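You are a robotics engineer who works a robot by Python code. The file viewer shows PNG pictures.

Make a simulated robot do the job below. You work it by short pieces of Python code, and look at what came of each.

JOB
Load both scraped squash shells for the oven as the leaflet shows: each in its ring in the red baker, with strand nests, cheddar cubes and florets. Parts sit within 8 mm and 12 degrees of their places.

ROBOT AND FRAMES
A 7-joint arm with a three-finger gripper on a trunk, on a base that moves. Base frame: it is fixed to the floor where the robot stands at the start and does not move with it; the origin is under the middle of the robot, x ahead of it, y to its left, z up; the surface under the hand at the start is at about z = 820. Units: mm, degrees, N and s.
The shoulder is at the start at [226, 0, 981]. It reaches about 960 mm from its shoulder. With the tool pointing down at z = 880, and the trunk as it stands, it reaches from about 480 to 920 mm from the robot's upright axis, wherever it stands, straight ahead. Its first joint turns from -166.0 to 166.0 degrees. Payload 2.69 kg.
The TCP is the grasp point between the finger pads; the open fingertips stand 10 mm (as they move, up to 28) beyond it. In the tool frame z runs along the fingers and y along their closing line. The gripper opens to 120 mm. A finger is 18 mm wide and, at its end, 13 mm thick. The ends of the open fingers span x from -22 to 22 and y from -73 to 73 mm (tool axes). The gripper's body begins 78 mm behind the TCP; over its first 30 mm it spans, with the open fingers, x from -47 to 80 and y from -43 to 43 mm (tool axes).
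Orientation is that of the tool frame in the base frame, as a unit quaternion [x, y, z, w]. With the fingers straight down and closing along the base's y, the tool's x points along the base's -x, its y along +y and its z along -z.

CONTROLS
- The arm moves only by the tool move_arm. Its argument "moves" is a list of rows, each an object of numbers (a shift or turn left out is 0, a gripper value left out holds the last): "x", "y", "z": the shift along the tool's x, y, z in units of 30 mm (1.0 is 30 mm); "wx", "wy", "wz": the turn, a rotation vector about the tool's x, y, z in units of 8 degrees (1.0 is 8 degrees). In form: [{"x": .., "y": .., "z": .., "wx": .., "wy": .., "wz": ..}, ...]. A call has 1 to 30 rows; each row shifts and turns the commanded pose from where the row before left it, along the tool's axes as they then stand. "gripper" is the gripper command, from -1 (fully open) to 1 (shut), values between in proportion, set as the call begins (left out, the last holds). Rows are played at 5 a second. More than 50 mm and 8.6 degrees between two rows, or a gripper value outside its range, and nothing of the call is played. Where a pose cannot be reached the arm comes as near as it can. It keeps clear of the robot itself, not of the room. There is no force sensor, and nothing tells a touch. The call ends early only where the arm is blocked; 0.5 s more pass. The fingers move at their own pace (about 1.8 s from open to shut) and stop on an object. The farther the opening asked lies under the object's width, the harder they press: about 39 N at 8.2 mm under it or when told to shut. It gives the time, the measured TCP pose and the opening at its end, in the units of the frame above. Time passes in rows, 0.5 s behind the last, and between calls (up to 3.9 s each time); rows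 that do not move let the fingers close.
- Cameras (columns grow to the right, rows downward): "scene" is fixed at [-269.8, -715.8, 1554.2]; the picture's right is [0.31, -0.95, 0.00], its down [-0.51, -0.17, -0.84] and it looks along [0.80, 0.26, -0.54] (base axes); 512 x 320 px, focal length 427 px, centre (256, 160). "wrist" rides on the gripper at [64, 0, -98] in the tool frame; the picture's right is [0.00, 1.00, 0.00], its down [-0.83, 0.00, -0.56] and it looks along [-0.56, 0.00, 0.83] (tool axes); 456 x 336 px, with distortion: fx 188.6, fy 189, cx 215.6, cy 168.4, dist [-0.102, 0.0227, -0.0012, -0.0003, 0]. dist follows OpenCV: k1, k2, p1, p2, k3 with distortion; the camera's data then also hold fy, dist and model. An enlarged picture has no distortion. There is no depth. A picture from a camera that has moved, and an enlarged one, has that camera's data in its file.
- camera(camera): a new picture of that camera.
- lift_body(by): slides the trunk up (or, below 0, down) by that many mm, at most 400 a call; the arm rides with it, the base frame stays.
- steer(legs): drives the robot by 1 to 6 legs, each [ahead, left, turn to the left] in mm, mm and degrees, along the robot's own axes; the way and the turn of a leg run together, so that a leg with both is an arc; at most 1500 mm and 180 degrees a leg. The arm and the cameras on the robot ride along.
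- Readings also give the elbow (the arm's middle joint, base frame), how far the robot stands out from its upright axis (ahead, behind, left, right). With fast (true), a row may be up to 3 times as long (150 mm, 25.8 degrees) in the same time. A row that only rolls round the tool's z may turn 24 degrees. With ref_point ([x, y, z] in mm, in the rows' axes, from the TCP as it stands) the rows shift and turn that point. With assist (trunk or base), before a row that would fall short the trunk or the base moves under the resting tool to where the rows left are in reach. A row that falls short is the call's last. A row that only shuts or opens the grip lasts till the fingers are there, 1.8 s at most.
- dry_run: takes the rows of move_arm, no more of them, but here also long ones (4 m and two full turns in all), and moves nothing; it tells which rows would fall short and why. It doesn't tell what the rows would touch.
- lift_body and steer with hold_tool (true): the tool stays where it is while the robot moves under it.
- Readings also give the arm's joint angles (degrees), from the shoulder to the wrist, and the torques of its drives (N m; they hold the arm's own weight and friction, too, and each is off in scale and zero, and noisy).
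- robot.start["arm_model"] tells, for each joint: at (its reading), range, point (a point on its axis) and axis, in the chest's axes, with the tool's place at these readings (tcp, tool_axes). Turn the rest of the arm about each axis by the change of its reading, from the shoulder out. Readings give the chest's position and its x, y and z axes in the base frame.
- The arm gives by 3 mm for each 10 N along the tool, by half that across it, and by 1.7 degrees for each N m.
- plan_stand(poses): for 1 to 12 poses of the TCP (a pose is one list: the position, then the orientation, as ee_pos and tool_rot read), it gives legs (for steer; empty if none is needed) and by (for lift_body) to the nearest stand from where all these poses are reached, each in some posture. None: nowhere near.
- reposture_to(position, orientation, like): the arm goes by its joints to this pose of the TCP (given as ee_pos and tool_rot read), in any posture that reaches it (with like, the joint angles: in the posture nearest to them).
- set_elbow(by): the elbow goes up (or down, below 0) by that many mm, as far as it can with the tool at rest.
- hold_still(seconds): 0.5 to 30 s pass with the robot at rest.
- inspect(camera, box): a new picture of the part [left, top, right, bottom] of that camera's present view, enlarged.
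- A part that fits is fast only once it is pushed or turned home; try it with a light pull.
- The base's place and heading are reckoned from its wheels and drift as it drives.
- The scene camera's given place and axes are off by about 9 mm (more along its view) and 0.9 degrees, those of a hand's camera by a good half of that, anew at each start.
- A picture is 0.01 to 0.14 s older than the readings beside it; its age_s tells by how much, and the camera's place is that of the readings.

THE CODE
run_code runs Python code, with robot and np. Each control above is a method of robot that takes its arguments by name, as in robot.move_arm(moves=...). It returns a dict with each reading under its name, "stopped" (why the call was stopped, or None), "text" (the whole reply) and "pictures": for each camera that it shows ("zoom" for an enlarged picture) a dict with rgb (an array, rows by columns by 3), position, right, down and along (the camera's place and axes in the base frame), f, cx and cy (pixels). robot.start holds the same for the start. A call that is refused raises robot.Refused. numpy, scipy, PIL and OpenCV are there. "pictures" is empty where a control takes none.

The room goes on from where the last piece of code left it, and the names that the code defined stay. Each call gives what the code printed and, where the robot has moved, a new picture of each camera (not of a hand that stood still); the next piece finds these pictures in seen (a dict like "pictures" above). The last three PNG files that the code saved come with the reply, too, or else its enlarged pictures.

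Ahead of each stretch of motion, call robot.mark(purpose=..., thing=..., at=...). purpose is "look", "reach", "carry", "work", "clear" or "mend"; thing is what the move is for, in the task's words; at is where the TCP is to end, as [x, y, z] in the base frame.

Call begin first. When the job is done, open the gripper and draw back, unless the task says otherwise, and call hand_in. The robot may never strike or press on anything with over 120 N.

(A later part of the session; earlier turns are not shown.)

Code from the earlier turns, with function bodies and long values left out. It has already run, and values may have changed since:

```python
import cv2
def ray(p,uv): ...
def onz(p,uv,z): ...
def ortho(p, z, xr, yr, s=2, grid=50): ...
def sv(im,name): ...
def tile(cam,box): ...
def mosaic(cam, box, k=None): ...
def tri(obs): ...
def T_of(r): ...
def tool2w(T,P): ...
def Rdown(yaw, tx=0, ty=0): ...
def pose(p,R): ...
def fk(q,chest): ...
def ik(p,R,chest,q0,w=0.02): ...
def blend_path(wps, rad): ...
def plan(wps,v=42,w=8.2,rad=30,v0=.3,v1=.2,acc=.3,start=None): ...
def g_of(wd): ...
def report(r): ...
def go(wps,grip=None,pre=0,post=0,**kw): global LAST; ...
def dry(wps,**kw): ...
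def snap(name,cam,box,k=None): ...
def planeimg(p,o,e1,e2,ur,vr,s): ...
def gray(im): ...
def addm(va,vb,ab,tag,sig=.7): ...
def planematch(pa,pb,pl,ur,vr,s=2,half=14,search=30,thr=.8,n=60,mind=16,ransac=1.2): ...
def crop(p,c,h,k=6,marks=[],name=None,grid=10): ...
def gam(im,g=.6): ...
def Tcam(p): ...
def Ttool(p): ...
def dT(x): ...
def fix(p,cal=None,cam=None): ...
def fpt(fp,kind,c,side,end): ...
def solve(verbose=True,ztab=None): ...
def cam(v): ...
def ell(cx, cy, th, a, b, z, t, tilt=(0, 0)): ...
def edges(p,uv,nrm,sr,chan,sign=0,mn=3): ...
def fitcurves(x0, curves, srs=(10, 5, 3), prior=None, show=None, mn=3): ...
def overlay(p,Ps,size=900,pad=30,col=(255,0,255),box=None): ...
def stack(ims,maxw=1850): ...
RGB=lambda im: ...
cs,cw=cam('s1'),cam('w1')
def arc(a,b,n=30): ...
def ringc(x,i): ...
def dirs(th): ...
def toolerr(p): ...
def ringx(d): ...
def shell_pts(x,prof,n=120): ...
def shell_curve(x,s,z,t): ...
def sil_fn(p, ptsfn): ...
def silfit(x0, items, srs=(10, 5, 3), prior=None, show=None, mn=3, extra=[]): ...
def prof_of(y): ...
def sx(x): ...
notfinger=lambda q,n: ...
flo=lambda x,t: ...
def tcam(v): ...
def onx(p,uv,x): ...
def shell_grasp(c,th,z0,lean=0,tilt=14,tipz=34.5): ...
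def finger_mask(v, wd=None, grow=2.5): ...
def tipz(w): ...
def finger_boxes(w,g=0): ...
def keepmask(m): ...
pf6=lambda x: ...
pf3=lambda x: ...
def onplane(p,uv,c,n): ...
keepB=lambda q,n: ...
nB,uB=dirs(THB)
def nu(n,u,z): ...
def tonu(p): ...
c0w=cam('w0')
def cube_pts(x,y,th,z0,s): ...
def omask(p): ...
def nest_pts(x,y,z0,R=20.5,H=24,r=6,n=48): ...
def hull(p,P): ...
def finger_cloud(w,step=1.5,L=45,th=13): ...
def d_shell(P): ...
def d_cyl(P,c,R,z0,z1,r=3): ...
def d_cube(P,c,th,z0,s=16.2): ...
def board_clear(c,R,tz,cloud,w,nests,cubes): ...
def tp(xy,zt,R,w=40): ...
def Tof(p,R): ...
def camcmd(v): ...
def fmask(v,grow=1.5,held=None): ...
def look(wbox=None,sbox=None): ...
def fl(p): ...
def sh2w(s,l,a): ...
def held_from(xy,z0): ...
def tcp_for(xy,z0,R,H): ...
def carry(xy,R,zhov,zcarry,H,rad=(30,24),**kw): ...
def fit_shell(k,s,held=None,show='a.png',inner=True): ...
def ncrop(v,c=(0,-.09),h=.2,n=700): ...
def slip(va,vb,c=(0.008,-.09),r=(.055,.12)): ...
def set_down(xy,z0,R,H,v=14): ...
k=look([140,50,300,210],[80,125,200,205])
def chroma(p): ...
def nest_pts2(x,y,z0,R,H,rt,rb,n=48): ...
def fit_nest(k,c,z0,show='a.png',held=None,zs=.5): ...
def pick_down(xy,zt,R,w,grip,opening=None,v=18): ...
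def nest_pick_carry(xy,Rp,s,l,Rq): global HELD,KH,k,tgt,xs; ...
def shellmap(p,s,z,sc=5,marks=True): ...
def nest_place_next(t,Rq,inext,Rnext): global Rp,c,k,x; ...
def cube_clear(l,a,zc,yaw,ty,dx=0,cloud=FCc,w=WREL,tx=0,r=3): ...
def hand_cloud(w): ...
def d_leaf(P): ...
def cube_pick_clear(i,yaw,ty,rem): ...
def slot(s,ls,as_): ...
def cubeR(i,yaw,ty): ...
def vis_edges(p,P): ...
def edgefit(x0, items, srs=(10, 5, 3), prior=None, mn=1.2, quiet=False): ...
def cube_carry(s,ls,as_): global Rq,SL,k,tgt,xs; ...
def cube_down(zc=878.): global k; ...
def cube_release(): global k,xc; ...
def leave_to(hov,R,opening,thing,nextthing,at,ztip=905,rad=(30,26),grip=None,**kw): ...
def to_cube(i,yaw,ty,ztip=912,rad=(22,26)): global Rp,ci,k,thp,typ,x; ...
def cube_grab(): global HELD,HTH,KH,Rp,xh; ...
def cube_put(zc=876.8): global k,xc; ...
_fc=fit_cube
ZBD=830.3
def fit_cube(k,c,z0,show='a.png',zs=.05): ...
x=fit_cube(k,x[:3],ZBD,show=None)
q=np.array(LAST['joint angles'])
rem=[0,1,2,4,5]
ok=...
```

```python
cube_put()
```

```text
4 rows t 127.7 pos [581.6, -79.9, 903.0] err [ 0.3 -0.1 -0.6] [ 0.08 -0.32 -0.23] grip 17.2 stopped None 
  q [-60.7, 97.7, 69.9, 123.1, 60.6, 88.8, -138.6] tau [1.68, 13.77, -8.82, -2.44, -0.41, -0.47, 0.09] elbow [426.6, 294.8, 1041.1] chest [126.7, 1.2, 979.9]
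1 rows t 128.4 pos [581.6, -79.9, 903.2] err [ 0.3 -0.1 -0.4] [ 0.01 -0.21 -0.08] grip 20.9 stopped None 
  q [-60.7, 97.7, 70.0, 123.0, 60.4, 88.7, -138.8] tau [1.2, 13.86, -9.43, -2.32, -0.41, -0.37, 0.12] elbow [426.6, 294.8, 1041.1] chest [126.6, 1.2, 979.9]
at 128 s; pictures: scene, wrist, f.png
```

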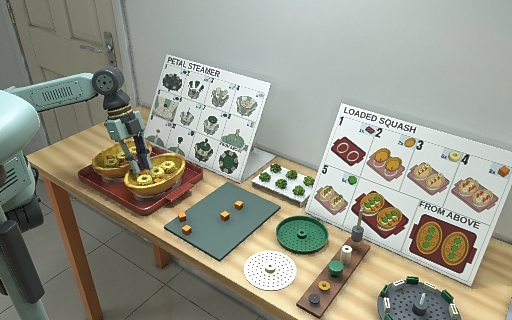

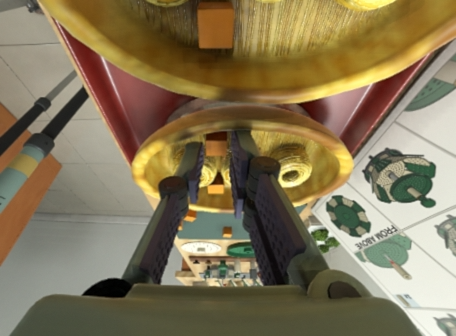

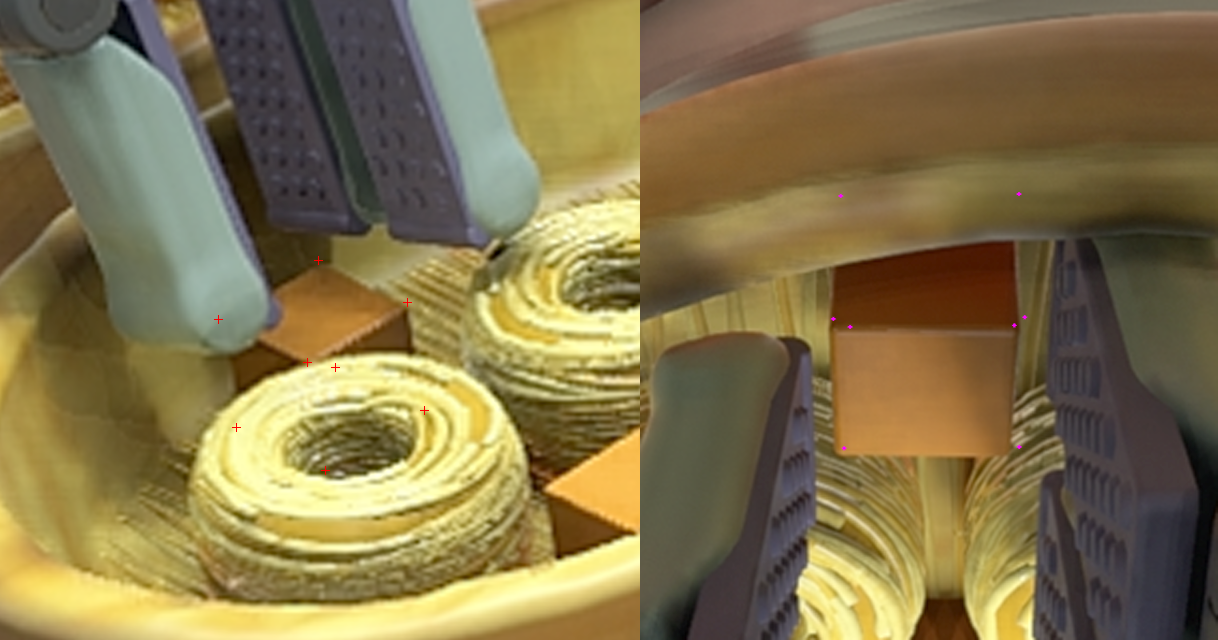

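```python
ok=to_cube(1,134,-18,ztip=914,rad=(20,26))
if ok: ok=cube_grab()
print(ok)
if ok: cube_carry('L',1,-1)
```

```text
u,z: [(85, 888), (81, 908), (68, 913), (55, 914), (41, 914), (28, 914), (15, 914), (2, 914), (-10, 914), (-22, 914), (-35, 914), (-48, 914), (-61, 914), (-73, 914), (-86, 914), (-98, 911), (-109, 898), (-110, 878), (-110, 870)]
leaflet clearance 156
19 rows t 132.6 pos [481.2, -269.3, 897.3] err [-1.2 -1.1 -0. ] [ 0.17 -0.29 -0.12] grip 26.6 stopped None 
  q [-11.7, 105.5, 79.2, 111.2, 56.6, 104.3, -57.8] tau [1.58, 15.04, -9.23, -2.51, -0.5, 0.21, 0.03] elbow [571.2, 34.5, 1082.2] chest [126.1, 0.4, 981.3]
fit [476.332, -261.483, 134.66, 830.309] n [120] med [0.52]
edgefit [476.41, -261.59, 134.03, 830.3] 70 med 0.47
offset [-0.   0.4  0.3  0. ]
4 rows t 133.9 pos [482.0, -267.0, 868.3] err [-0.3  0.7  0.1] [ 0.07 -0.17  0.19] grip 26.6 stopped None 
  q [-12.1, 103.6, 82.0, 112.9, 59.3, 101.9, -58.1] tau [0.7, 15.28, -9.66, -1.64, -0.54, 0.2, 0.02] elbow [574.6, 41.2, 1069.6] chest [126.1, 0.3, 981.3]
1 rows t 134.6 pos [481.9, -267.0, 868.3] err [-0.4  0.7  0.1] [ 0.07 -0.17  0.19] grip 17.2 stopped None 
  q [-12.1, 103.6, 82.0, 112.9, 59.3, 101.9, -58.1] tau [1.41, 15.19, -9.52, -1.97, -0.5, 0.39, 0.1] elbow [574.6, 41.2, 1069.6] chest [126.1, 0.3, 981.3]
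fit [477.166, -261.851, 134.024, 830.239] n [58] med [0.88]
edgefit [477.03, -262.18, 134.78, 830.3] 34 med 0.57
cube in tool [ 4.4 -0.  38.4] turn 0.8 shift [ 0.6 -0.6  0.8 -0. ]
True
u,z: [(-110, 854), (-109, 878), (-90, 907), (-54, 912), (-19, 912), (16, 912), (51, 912), (86, 912), (121, 912), (148, 912), (164, 904), (166, 897)]
12 rows t 137.4 pos [644.4, -32.5, 923.1] err [ 1.1  0.4 -0.1] [ 0.02 -0.07 -0.03] grip 17.2 stopped None 
  q [-48.1, 109.7, 75.5, 116.0, 77.0, 107.9, 38.5] tau [0.84, 14.14, -9.04, -3.03, 0.26, 0.37, 0.02] elbow [475.5, 226.1, 1107.7] chest [126.3, 0.0, 978.7]
fit [633.395, 12.199, 825.721, -17.069] n [86] med [0.76]
shell offset [0.1 1.4]
at 137 s; pictures: scene, wrist, e.png, a.png, b.png
```

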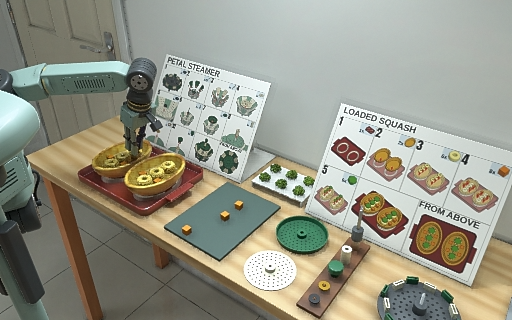

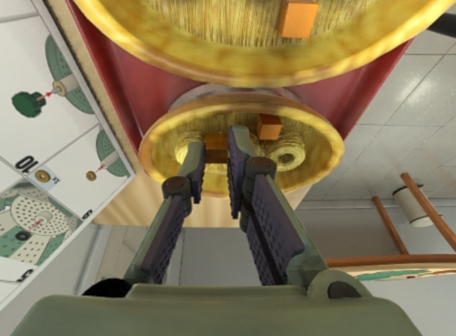

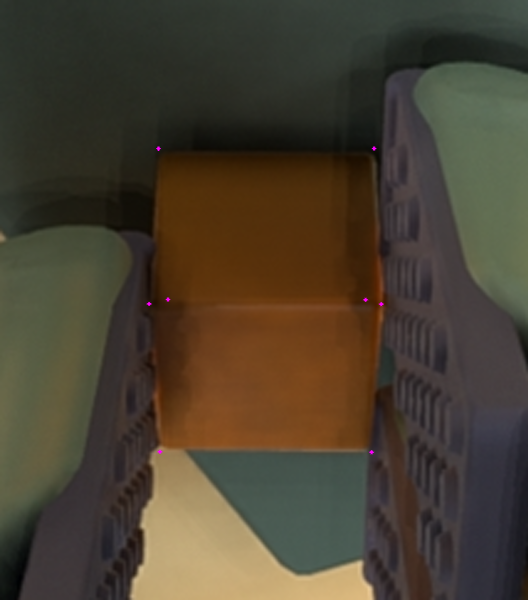

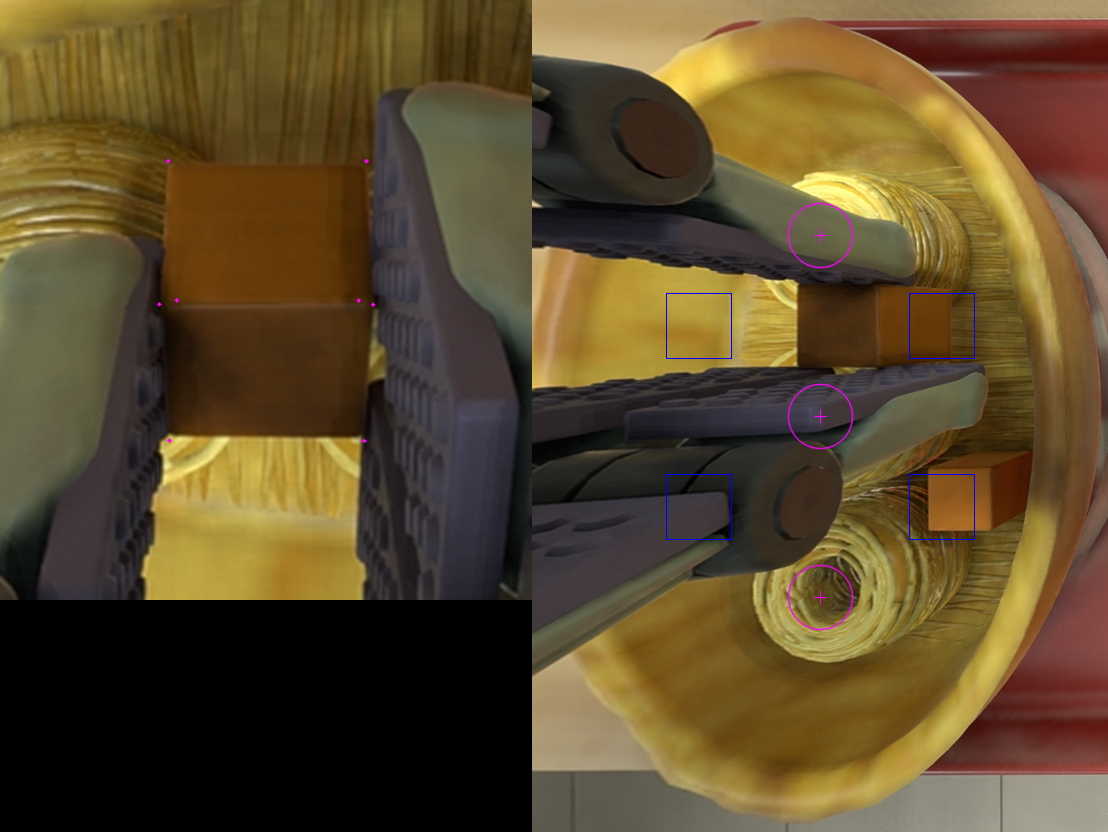

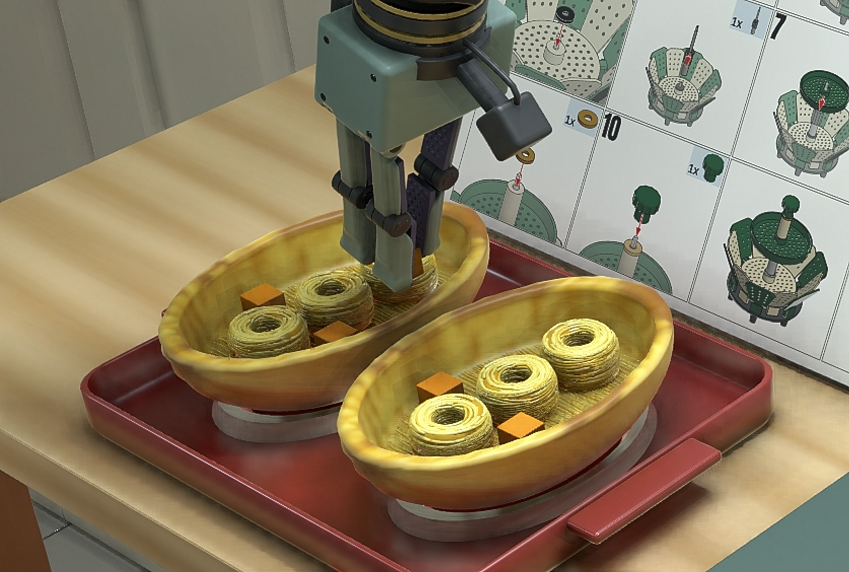

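```python
cube_put(877.2)
```

```text
4 rows t 138.5 pos [643.8, -31.7, 902.8] err [ 0.4  0.2 -0.2] [-0.05 -0.    0.14] grip 17.2 stopped None 
  q [-48.1, 108.4, 77.6, 117.3, 78.9, 106.4, 37.7] tau [1.84, 14.02, -9.06, -3.4, 0.2, 0.38, 0.05] elbow [475.9, 230.3, 1099.7] chest [126.2, 0.0, 978.7]
1 rows t 139.3 pos [643.7, -31.2, 902.8] err [ 0.3  0.7 -0.2] [-0.14 -0.07  0.13] grip 20.2 stopped None 
  q [-48.1, 108.4, 77.5, 117.4, 78.9, 106.4, 37.8] tau [1.6, 14.92, -9.38, -2.98, 0.2, 0.47, 0.06] elbow [478.5, 229.7, 1101.0] chest [126.2, 0.0, 978.7]
at 139 s; pictures: scene, wrist, f.png
```

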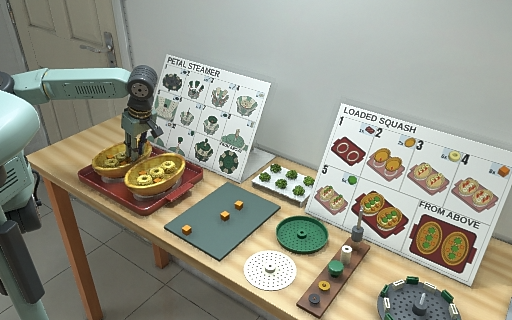

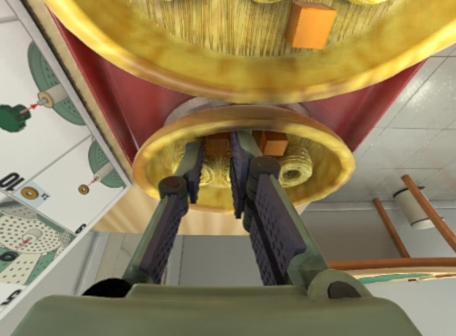

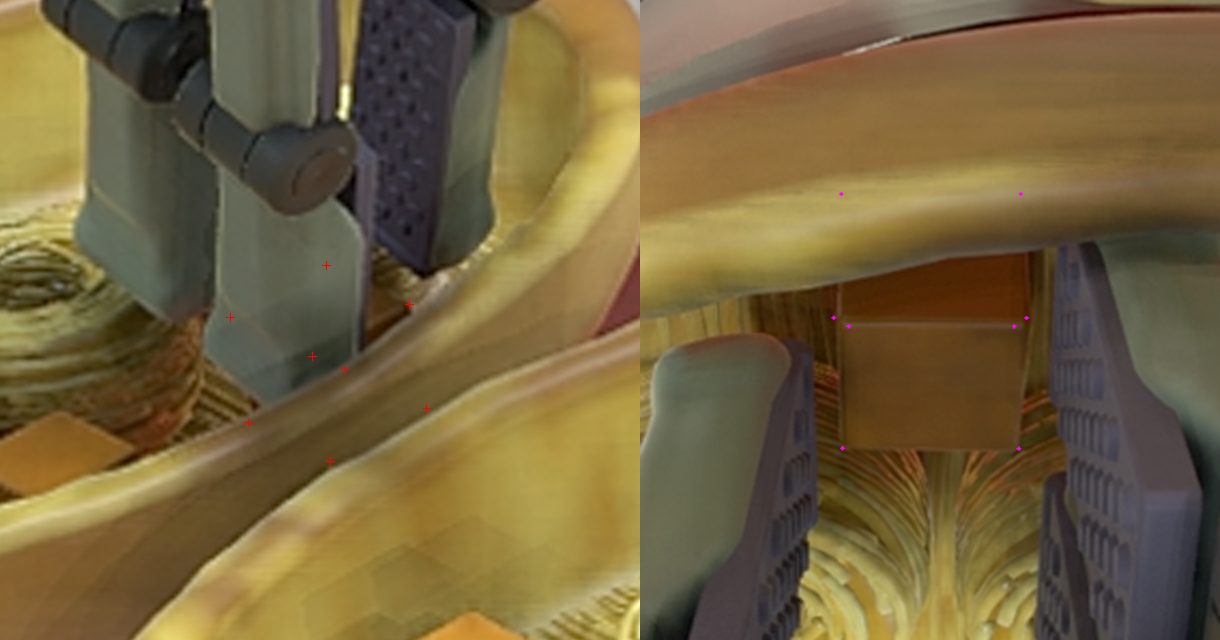

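```python
ok=to_cube(0,68,-18)
if ok: ok=cube_grab()
print(ok)
if ok: cube_carry('R',1,-1)
```

```text
u,z: [(167, 888), (159, 908), (126, 912), (90, 912), (53, 912), (17, 912), (-19, 912), (-55, 912), (-92, 912), (-129, 912), (-152, 897), (-154, 878), (-154, 870)]
leaflet clearance 117
13 rows t 142.3 pos [432.7, -302.9, 895.8] err [ 0.4  0.6 -1.5] [ 0.02 -0.29  0.02] grip 25.5 stopped None 
  q [1.0, 113.9, 81.7, 117.4, 63.1, 104.0, -7.3] tau [0.48, 13.44, -9.23, -3.27, -0.22, 0.5, 0.12] elbow [552.3, -41.4, 1132.9] chest [126.2, 0.0, 978.4]
fit [435.034, -294.947, 69.253, 830.308] n [120] med [0.56]
edgefit [435.01, -295.0, 69.44, 830.3] 70 med 0.54
offset [-0.5  0.6  1.6  0. ]
4 rows t 143.4 pos [433.4, -303.9, 867.8] err [ 1.4 -0.9 -0.4] [-0.04  0.08 -0.21] grip 25.5 stopped None 
  q [1.4, 112.0, 84.9, 118.7, 65.4, 101.5, -9.3] tau [0.83, 13.65, -9.3, -2.7, -0.19, 0.47, 0.15] elbow [558.4, -41.8, 1118.5] chest [126.2, 0.0, 978.4]
1 rows t 144.2 pos [433.5, -303.8, 867.8] err [ 1.5 -0.8 -0.4] [-0.04  0.08 -0.21] grip 17.0 stopped None 
  q [1.4, 112.0, 84.9, 118.7, 65.4, 101.5, -9.3] tau [1.36, 14.24, -9.23, -3.22, -0.2, 0.59, 0.08] elbow [558.4, -41.8, 1118.5] chest [126.2, 0.0, 978.4]
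fit [435.252, -295.217, 69.436, 830.281] n [57] med [0.3]
edgefit [435.05, -295.33, 69.2, 830.3] 34 med 0.24
cube in tool [ 3.9 -0.2 38.5] turn -0.2 shift [ 0.  -0.3 -0.2 -0. ]
True
u,z: [(-154, 853), (-153, 876), (-140, 905), (-109, 912), (-77, 912), (-46, 912), (-14, 912), (10, 912), (23, 904), (24, 897)]
10 rows t 146.6 pos [603.5, -169.3, 922.0] err [ 1.6 -1.2 -1.2] [ 0.3  -0.37 -0.2 ] grip 17.0 stopped None 
  q [-27.0, 112.3, 78.7, 112.4, 71.5, 108.5, 20.2] tau [1.61, 14.83, -9.4, -3.66, 0.02, 0.49, 0.03] elbow [537.4, 116.2, 1122.3] chest [126.6, -1.3, 979.4]
fit [589.781, -124.056, 825.895, -16.574] n [86] med [0.79]
shell offset [-1.8  0.3]
at 147 s; pictures: scene, wrist, e.png, a.png, b.png
```

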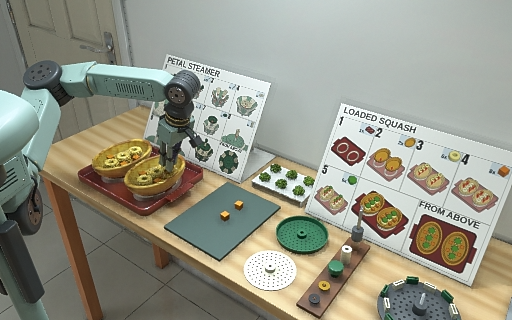

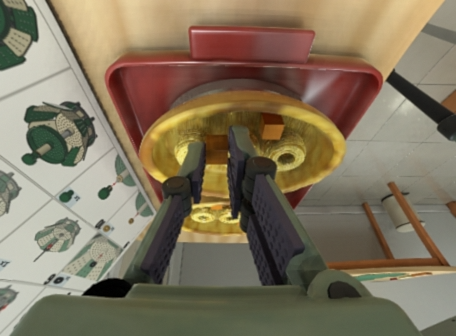

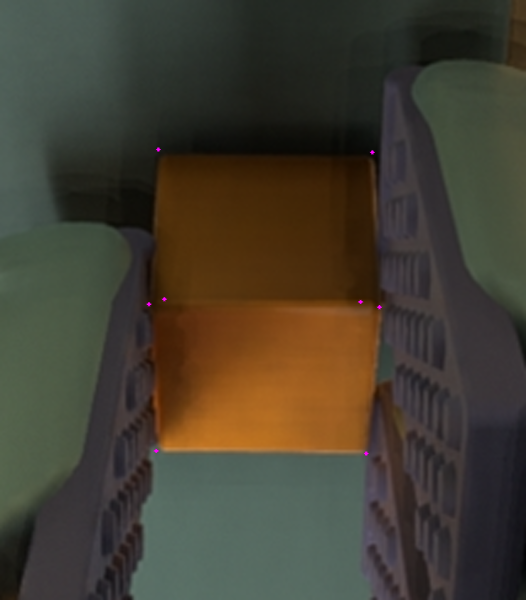

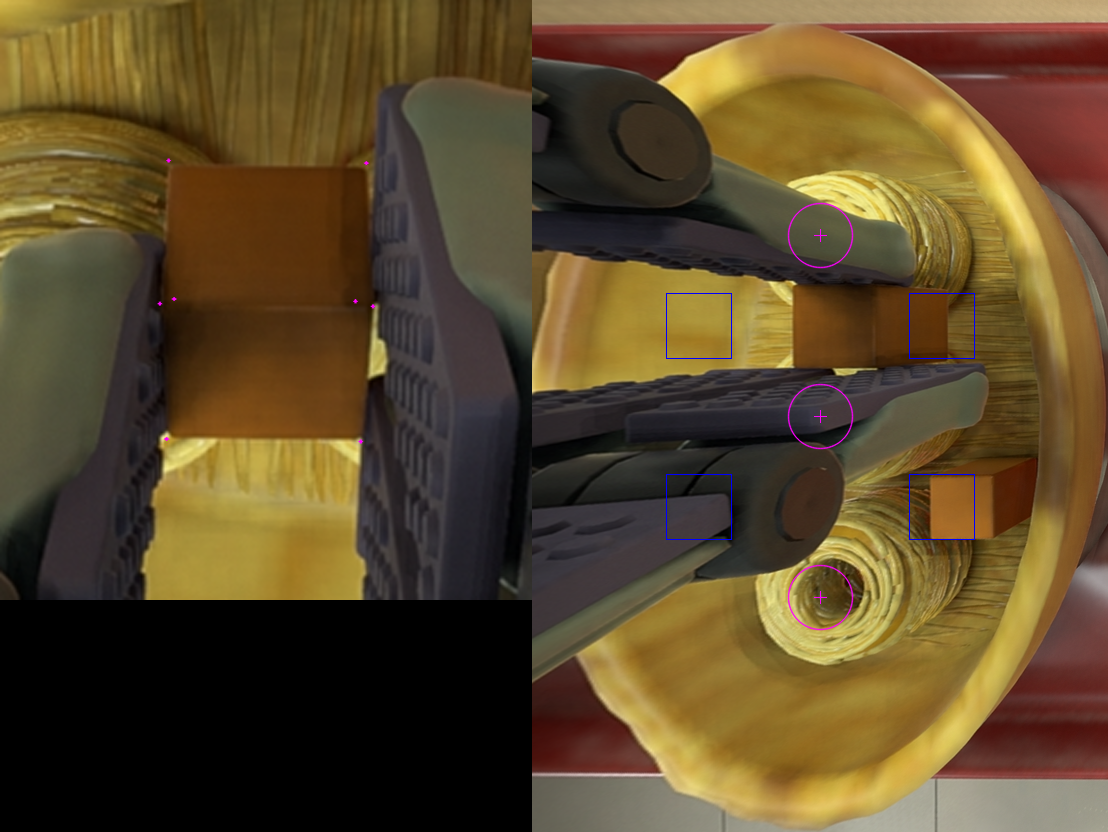

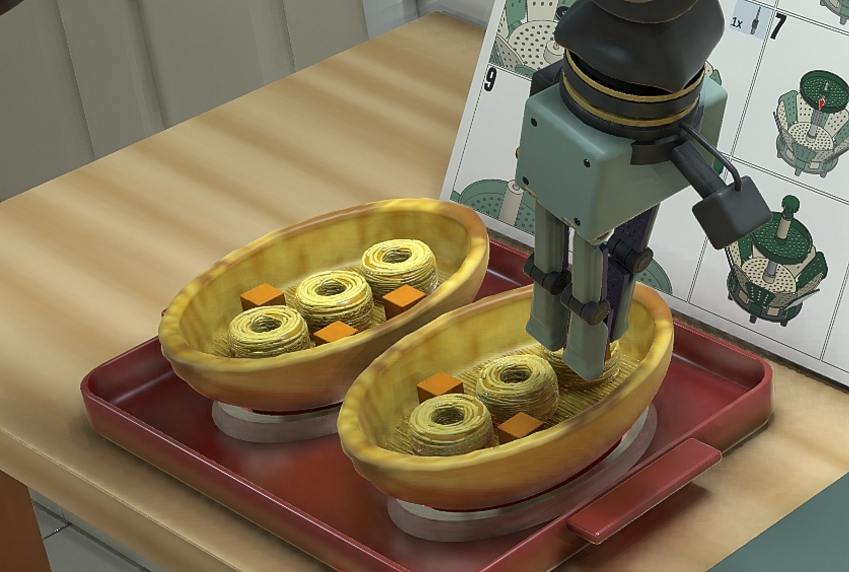

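```python
cube_put(877.4)
```

```text
4 rows t 147.7 pos [602.2, -168.3, 901.9] err [ 1.5 -0.5 -1.4] [ 0.24 -0.13 -0.08] grip 17.0 stopped None 
  q [-27.1, 110.9, 80.6, 114.1, 73.1, 106.8, 19.1] tau [0.79, 14.7, -9.48, -2.94, 0.05, 0.45, 0.03] elbow [537.8, 121.7, 1114.8] chest [126.5, -1.3, 979.4]
1 rows t 148.3 pos [602.2, -168.0, 902.3] err [ 1.5 -0.2 -1. ] [ 0.24 -0.13 -0.08] grip 20.2 stopped None 
  q [-27.2, 110.9, 80.5, 114.2, 73.1, 106.8, 19.2] tau [1.62, 14.81, -9.19, -3.32, -0.04, 0.6, 0.08] elbow [538.2, 119.8, 1113.1] chest [126.5, -1.3, 979.4]
at 148 s; pictures: scene, wrist, f.png
```

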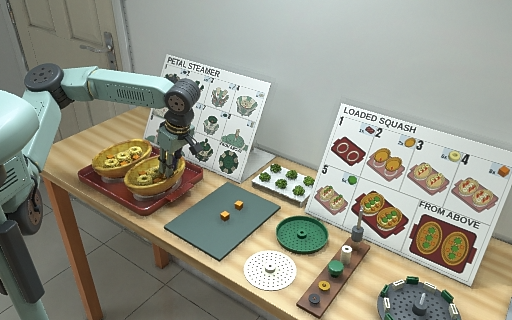

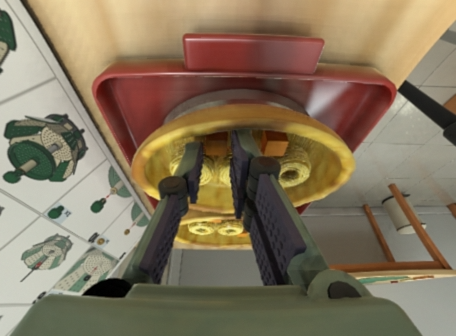

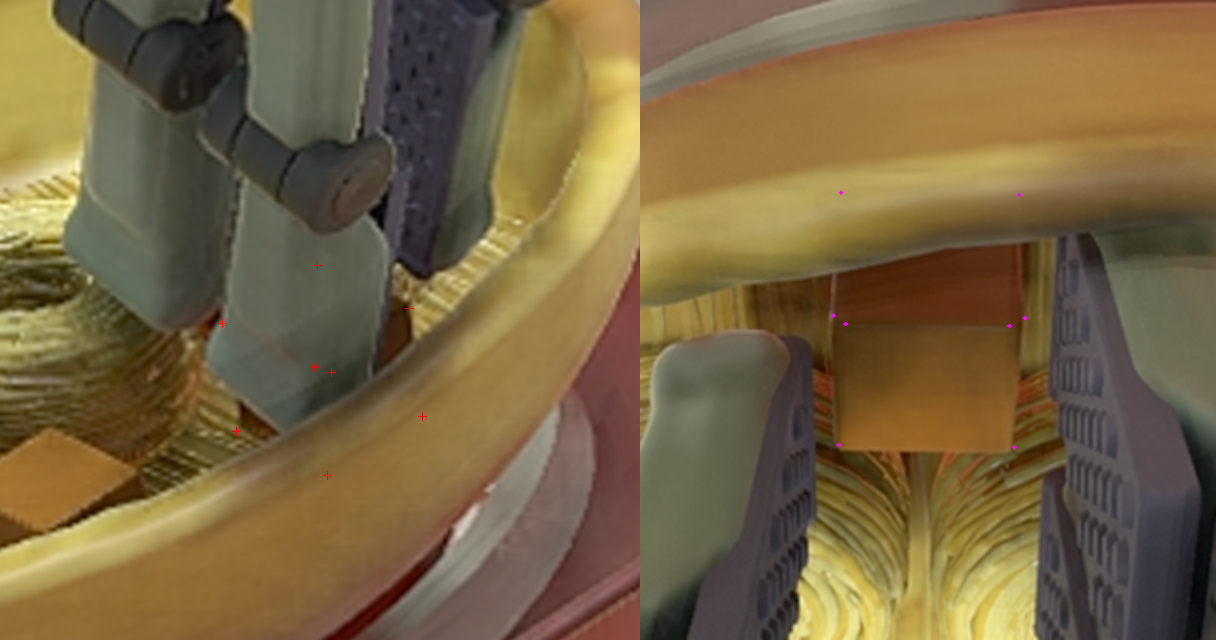

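```python
ok=to_cube(4,66,18,ztip=914,rad=(20,26))
if ok: ok=cube_grab()
print(ok)
if ok: cube_carry('L',1,1)
```

```text
u,z: [(24, 887), (19, 908), (-14, 913), (-53, 912), (-93, 912), (-133, 912), (-172, 913), (-195, 896), (-195, 878), (-195, 870)]
leaflet clearance 117
10 rows t 150.7 pos [519.5, -358.9, 897.7] err [-0.1 -3.2  0.4] [ 0.27 -0.02  0.04] grip 25.5 stopped None 
  q [-15.4, 98.8, 74.2, 112.7, 71.1, 83.6, 14.3] tau [0.66, 15.04, -10.57, -1.66, -0.24, -0.51, 0.0] elbow [577.9, 62.8, 1047.3] chest [126.5, -1.3, 979.4]
fit [515.74, -363.349, 69.642, 830.301] n [120] med [1.26]
edgefit [515.78, -363.51, 63.9, 830.3] 60 med 0.37
offset [-0.2 -0.  -1.8  0. ]
4 rows t 151.8 pos [519.9, -357.7, 867.6] err [ 0.4 -1.8 -0.6] [ 0.14  0.1  -0.24] grip 25.5 stopped None 
  q [-15.6, 96.5, 77.2, 113.9, 73.6, 81.8, 16.3] tau [1.16, 15.07, -9.99, -1.05, -0.23, -0.63, -0.05] elbow [577.4, 62.1, 1029.4] chest [126.5, -1.3, 979.4]
1 rows t 152.4 pos [519.9, -357.6, 867.3] err [ 0.4 -1.7 -0.9] [ 0.14  0.1  -0.24] grip 17.2 stopped None 
  q [-15.6, 96.5, 77.2, 113.9, 73.6, 81.8, 16.3] tau [1.26, 15.3, -10.62, -1.5, -0.32, -0.43, 0.06] elbow [577.4, 62.1, 1029.4] chest [126.5, -1.3, 979.4]
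fit [515.98, -363.442, 65.409, 830.301] n [53] med [0.39]
edgefit [515.83, -363.5, 64.02, 830.3] 23 med 0.28
cube in tool [-3.6 -0.  38.6] turn 0.1 shift [0.  0.  0.1 0. ]
True
u,z: [(-195, 853), (-195, 877), (-177, 906), (-138, 912), (-99, 912), (-59, 912), (-20, 912), (19, 912), (58, 912), (97, 912), (137, 912), (176, 912), (208, 912), (225, 904), (226, 897)]
15 rows t 155.8 pos [668.4, 41.2, 922.9] err [ 1.9  0.3 -0.3] [-0.   -0.32 -0.12] grip 17.2 stopped None 
  q [-64.4, 96.2, 70.0, 102.6, 62.6, 100.1, 62.6] tau [1.51, 16.54, -9.88, -1.43, -0.65, -0.11, 0.07] elbow [409.6, 308.7, 1025.1] chest [125.2, 0.4, 977.9]
fit [631.493, 11.621, 827.283, -16.823] n [94] med [1.4]
shell offset [-1.8  0.8]
at 156 s; pictures: scene, wrist, e.png, a.png, b.png
```

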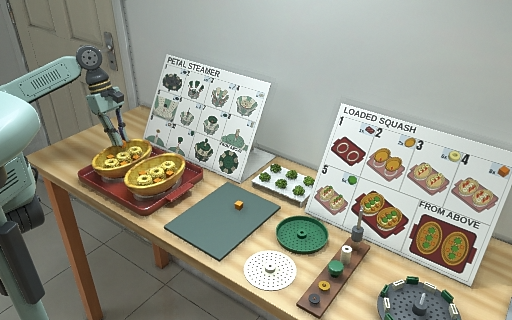

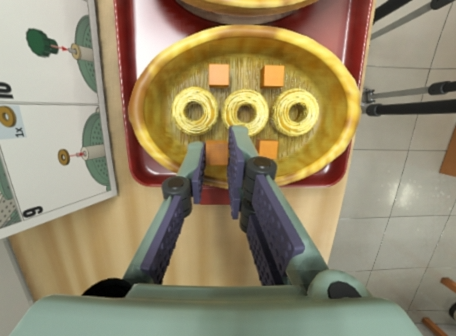

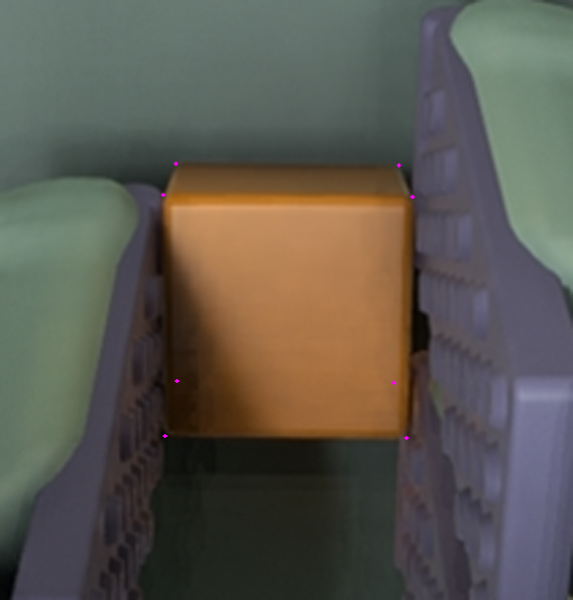

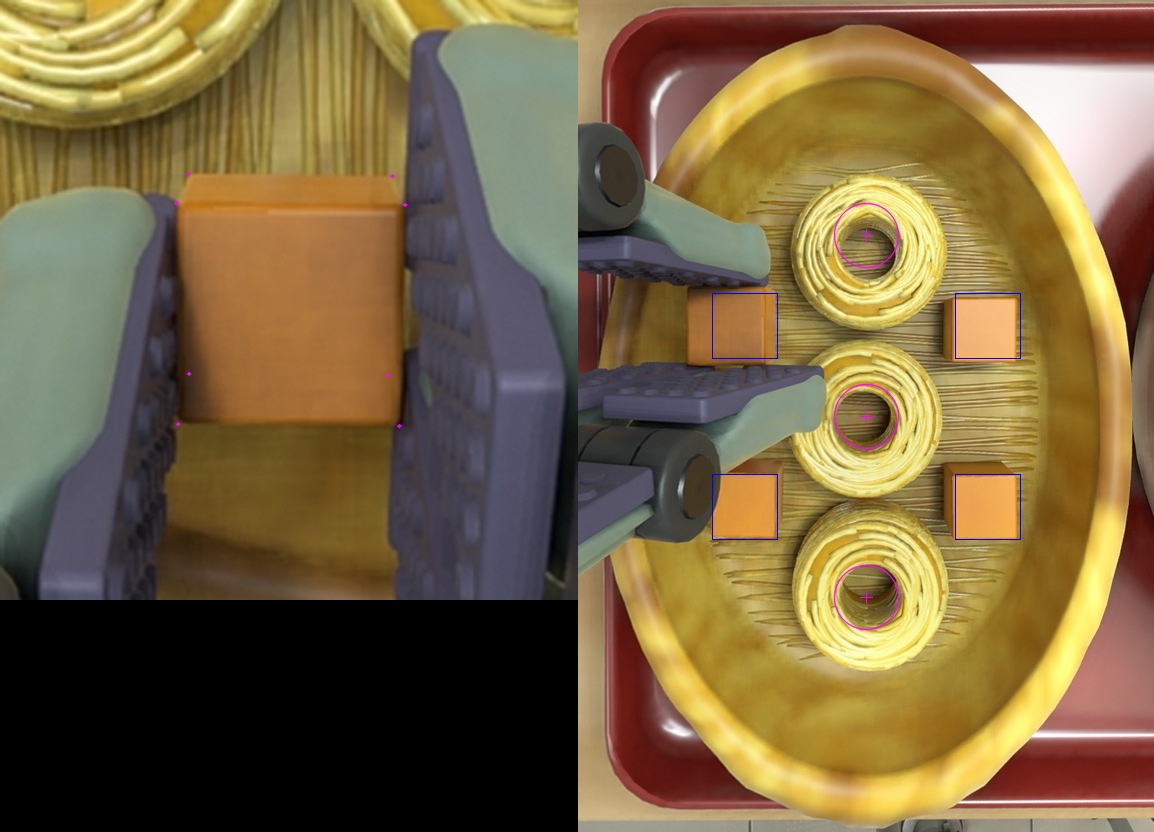

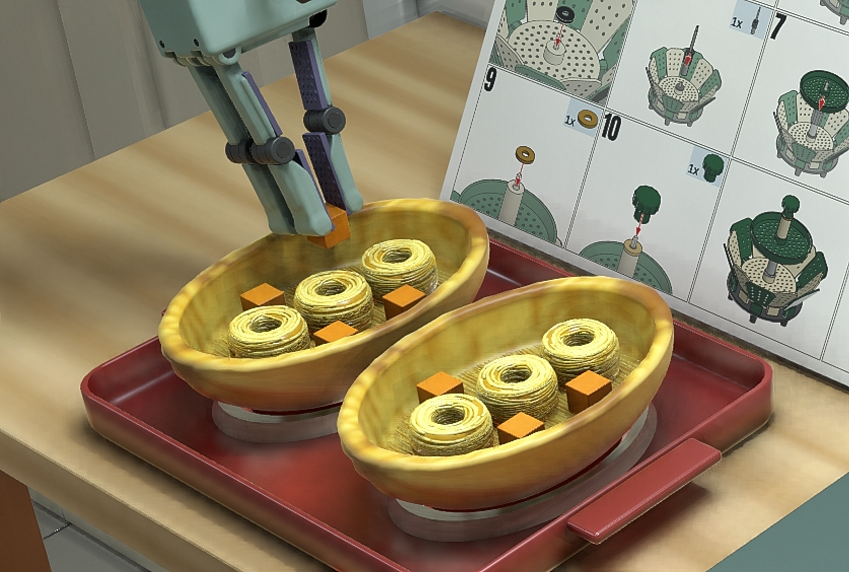

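```python
KL_top=k
cube_put(877.)
```

```text
4 rows t 157.1 pos [666.2, 40.7, 904.3] err [ 0.9 -0.8  0.5] [-0.   -0.32 -0.12] grip 17.2 stopped None 
  q [-65.2, 94.6, 71.4, 104.5, 64.1, 98.8, 62.5] tau [1.09, 16.57, -9.99, -0.88, -0.59, -0.32, 0.12] elbow [408.2, 310.3, 1016.7] chest [125.2, 0.4, 977.9]
1 rows t 157.7 pos [666.2, 40.8, 904.1] err [ 0.9 -0.7  0.3] [-0.   -0.32 -0.12] grip 20.9 stopped None 
  q [-65.2, 94.6, 71.4, 104.5, 64.1, 98.7, 62.5] tau [1.1, 16.63, -10.25, -1.04, -0.59, -0.15, 0.07] elbow [408.2, 310.3, 1016.7] chest [125.2, 0.4, 977.9]
at 158 s; pictures: scene, wrist, f.png
```

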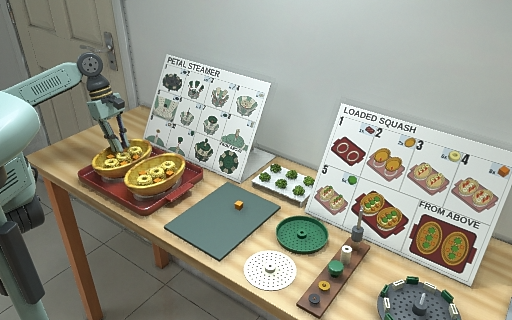

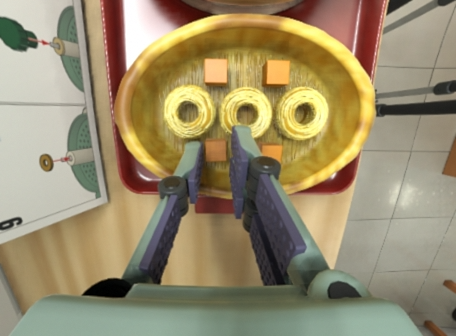

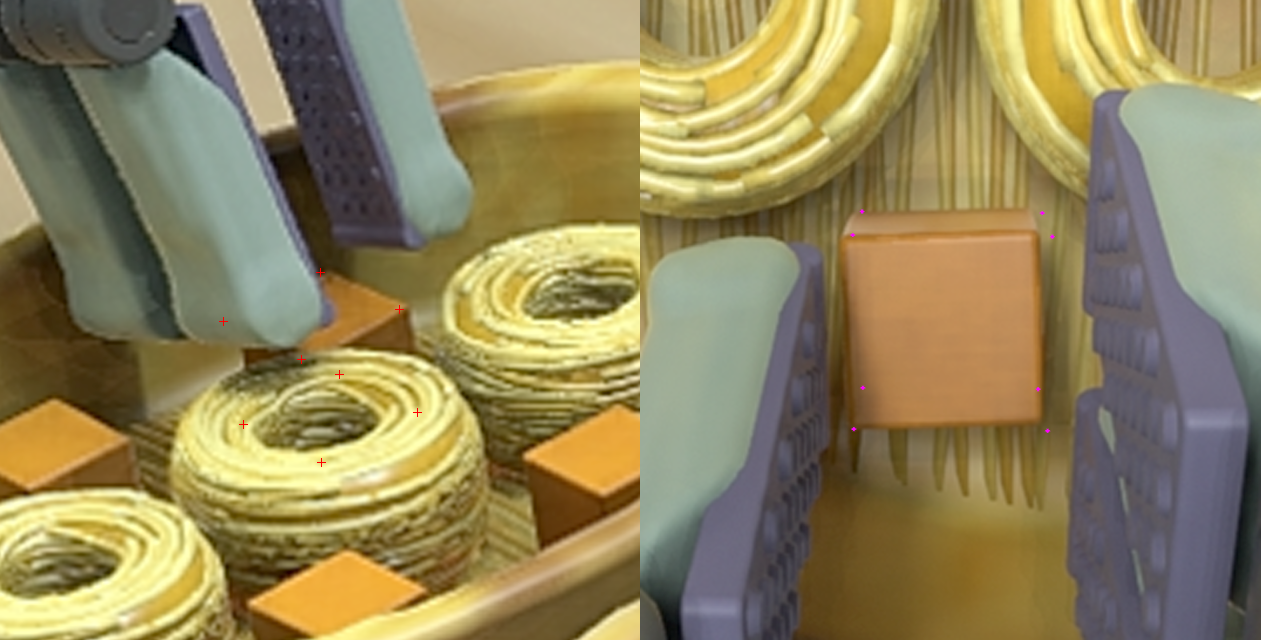

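```python
ok=to_cube(5,78,18)
if ok: ok=cube_grab()
print(ok)
if ok: cube_carry('R',1,1)
```

```text
u,z: [(226, 888), (217, 909), (182, 912), (143, 912), (104, 912), (65, 912), (25, 912), (-13, 912), (-52, 912), (-91, 912), (-130, 912), (-169, 912), (-195, 897), (-196, 878), (-196, 870)]
leaflet clearance 97
15 rows t 160.9 pos [571.0, -373.3, 898.0] err [-0.1 -0.7  0.7] [ 0.07 -0.14 -0.11] grip 26.4 stopped None 
  q [-15.3, 106.2, 81.1, 105.9, 69.2, 76.1, 9.5] tau [1.07, 16.1, -11.0, -2.39, -0.16, -0.57, 0.02] elbow [565.6, 54.8, 1086.1] chest [126.7, 0.0, 981.3]
fit [568.823, -381.381, 81.626, 830.299] n [120] med [0.94]
edgefit [568.93, -381.51, 76.47, 830.3] 60 med 0.34
offset [-0.5 -0.5 -1.9 -0. ]
4 rows t 162.0 pos [571.9, -373.1, 866.7] err [ 1.   0.1 -1.5] [ 0.04 -0.1  -0.02] grip 26.4 stopped None 
  q [-15.3, 103.9, 83.8, 107.0, 71.6, 74.1, 11.2] tau [0.97, 15.84, -10.9, -2.31, -0.25, -0.53, 0.09] elbow [568.1, 58.5, 1072.6] chest [126.8, 0.1, 981.3]
1 rows t 162.8 pos [572.0, -373.1, 866.8] err [ 1.1  0.1 -1.4] [ 0.04 -0.1  -0.02] grip 17.0 stopped None 
  q [-15.3, 103.9, 83.8, 107.0, 71.6, 74.1, 11.2] tau [1.47, 15.95, -10.72, -2.38, -0.21, -0.45, 0.11] elbow [568.1, 58.5, 1072.6] chest [126.7, 0.1, 981.3]
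fit [568.744, -382.154, 77.533, 830.298] n [54] med [0.19]
edgefit [568.66, -382.28, 76.47, 830.3] 26 med 0.07
cube in tool [-2.8  0.1 38.9] turn 0.0 shift [-0.3 -0.8  0.   0. ]
True
u,z: [(-197, 854), (-196, 879), (-175, 908), (-133, 912), (-92, 912), (-50, 912), (-9, 912), (32, 912), (65, 912), (83, 905), (85, 897)]
11 rows t 165.4 pos [625.2, -94.0, 922.8] err [ 0.5  0.1 -0.4] [ 0.06 -0.06  0.15] grip 17.0 stopped None 
  q [-53.8, 96.9, 68.7, 113.7, 62.4, 93.0, 41.3] tau [0.69, 14.99, -9.72, -1.71, -0.42, -0.36, 0.02] elbow [462.3, 264.9, 1035.0] chest [126.7, 0.1, 981.3]
fit [589.693, -124.986, 825.592, -16.96] n [95] med [1.62]
shell offset [-1.9 -0.6]
at 165 s; pictures: scene, wrist, e.png, a.png, b.png
```

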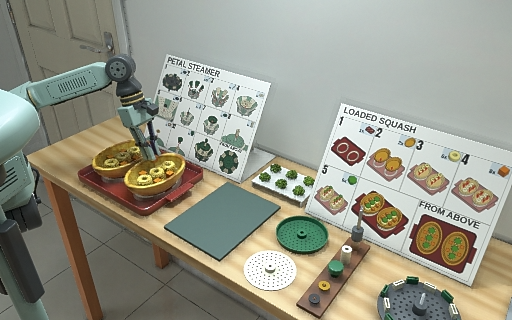

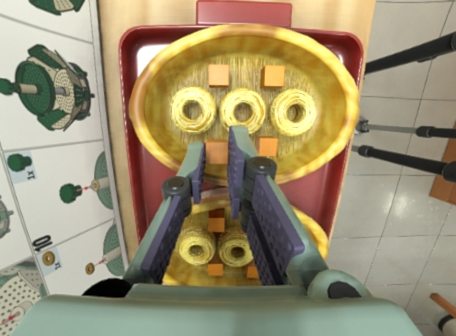

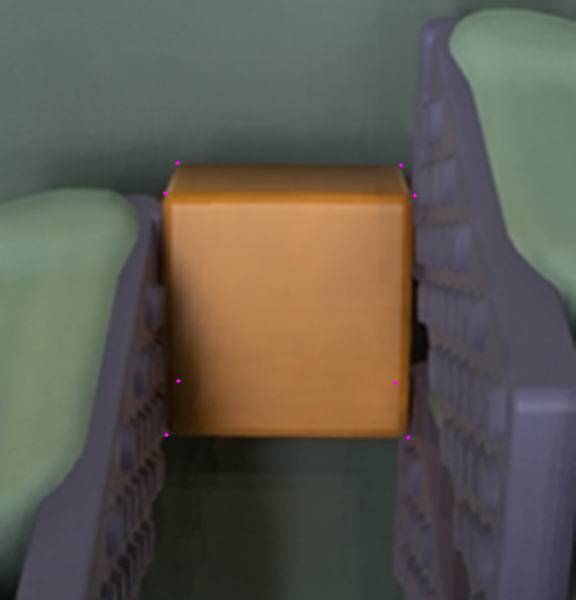

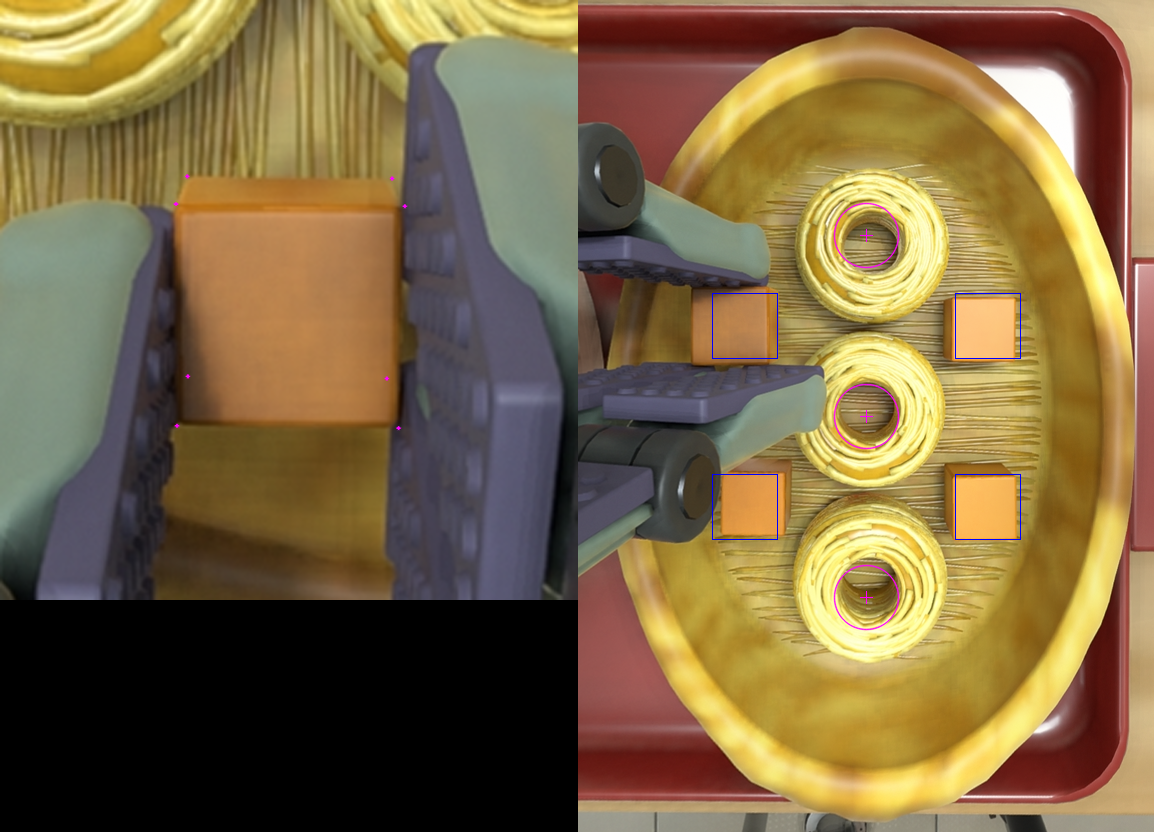

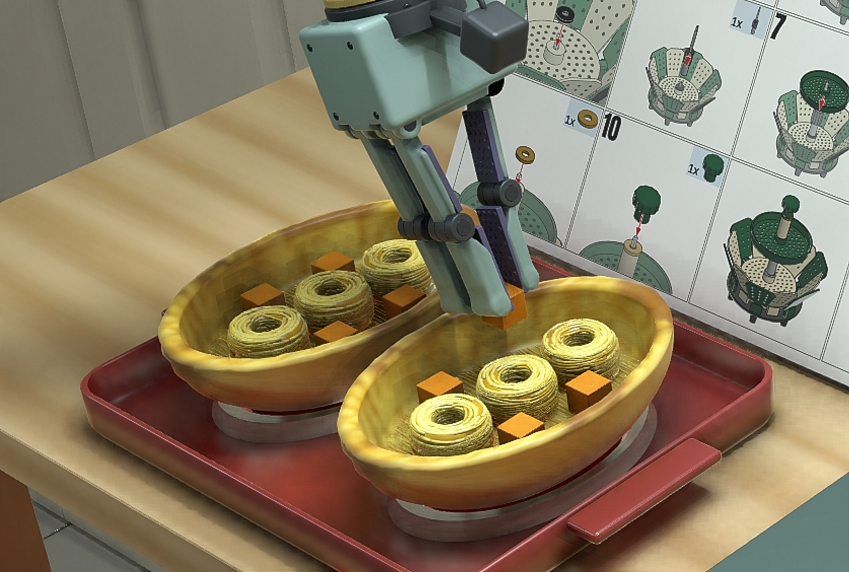

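```python
KR_top=k
cube_put(877.4)
FV={'s':cs,'w0':c0w,'w11':camcmd('w11f'),'fl':camcmd('wfl'),'fl2':camcmd('wfl2')}
def numap(p,z,nr,ur,s=3.2):
    im=planeimg(p,np.array([0,0,z]),-uB,-nB,(-ur[1],-ur[0]),(-nr[1],-nr[0]),s).copy()
    for n in range(int(np.ceil(nr[0]/20)*20),nr[1],20): y=int((nr[1]-n)*s); cv2.line(im,(0,y),(8,y),(255,0,255),1); cv2.putText(im,str(n),(9,y+4),0,.38,(255,0,255),1)
    for u in range(int(np.ceil(ur[0]/20)*20),ur[1],20): x_=int((ur[1]-u)*s); cv2.line(im,(x_,0),(x_,8),(255,0,255),1); cv2.putText(im,str(u),(x_-16,20),0,.38,(255,0,255),1)
    return im
sv(stack([numap(p,845,(735,900),(-350,-130),2.7) for p in FV.values()]),'a.png')
```

```text
4 rows t 166.5 pos [625.4, -94.0, 903.7] err [2.1 0.5 0.6] [-0.02 -0.1   0.33] grip 17.0 stopped None 
  q [-54.2, 95.3, 70.7, 115.3, 64.4, 91.5, 41.3] tau [0.78, 14.55, -9.95, -1.77, -0.42, -0.49, 0.06] elbow [461.2, 271.9, 1026.4] chest [126.7, 0.1, 981.3]
1 rows t 167.1 pos [625.3, -93.9, 903.7] err [2.  0.6 0.6] [-0.03 -0.15  0.01] grip 20.5 stopped None 
  q [-54.2, 95.3, 70.6, 115.2, 64.4, 91.6, 41.7] tau [0.87, 15.63, -10.04, -1.29, -0.46, -0.47, 0.02] elbow [464.2, 268.7, 1027.4] chest [126.7, 0.1, 981.3]
at 167 s; pictures: scene, wrist, f.png, a.png
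```

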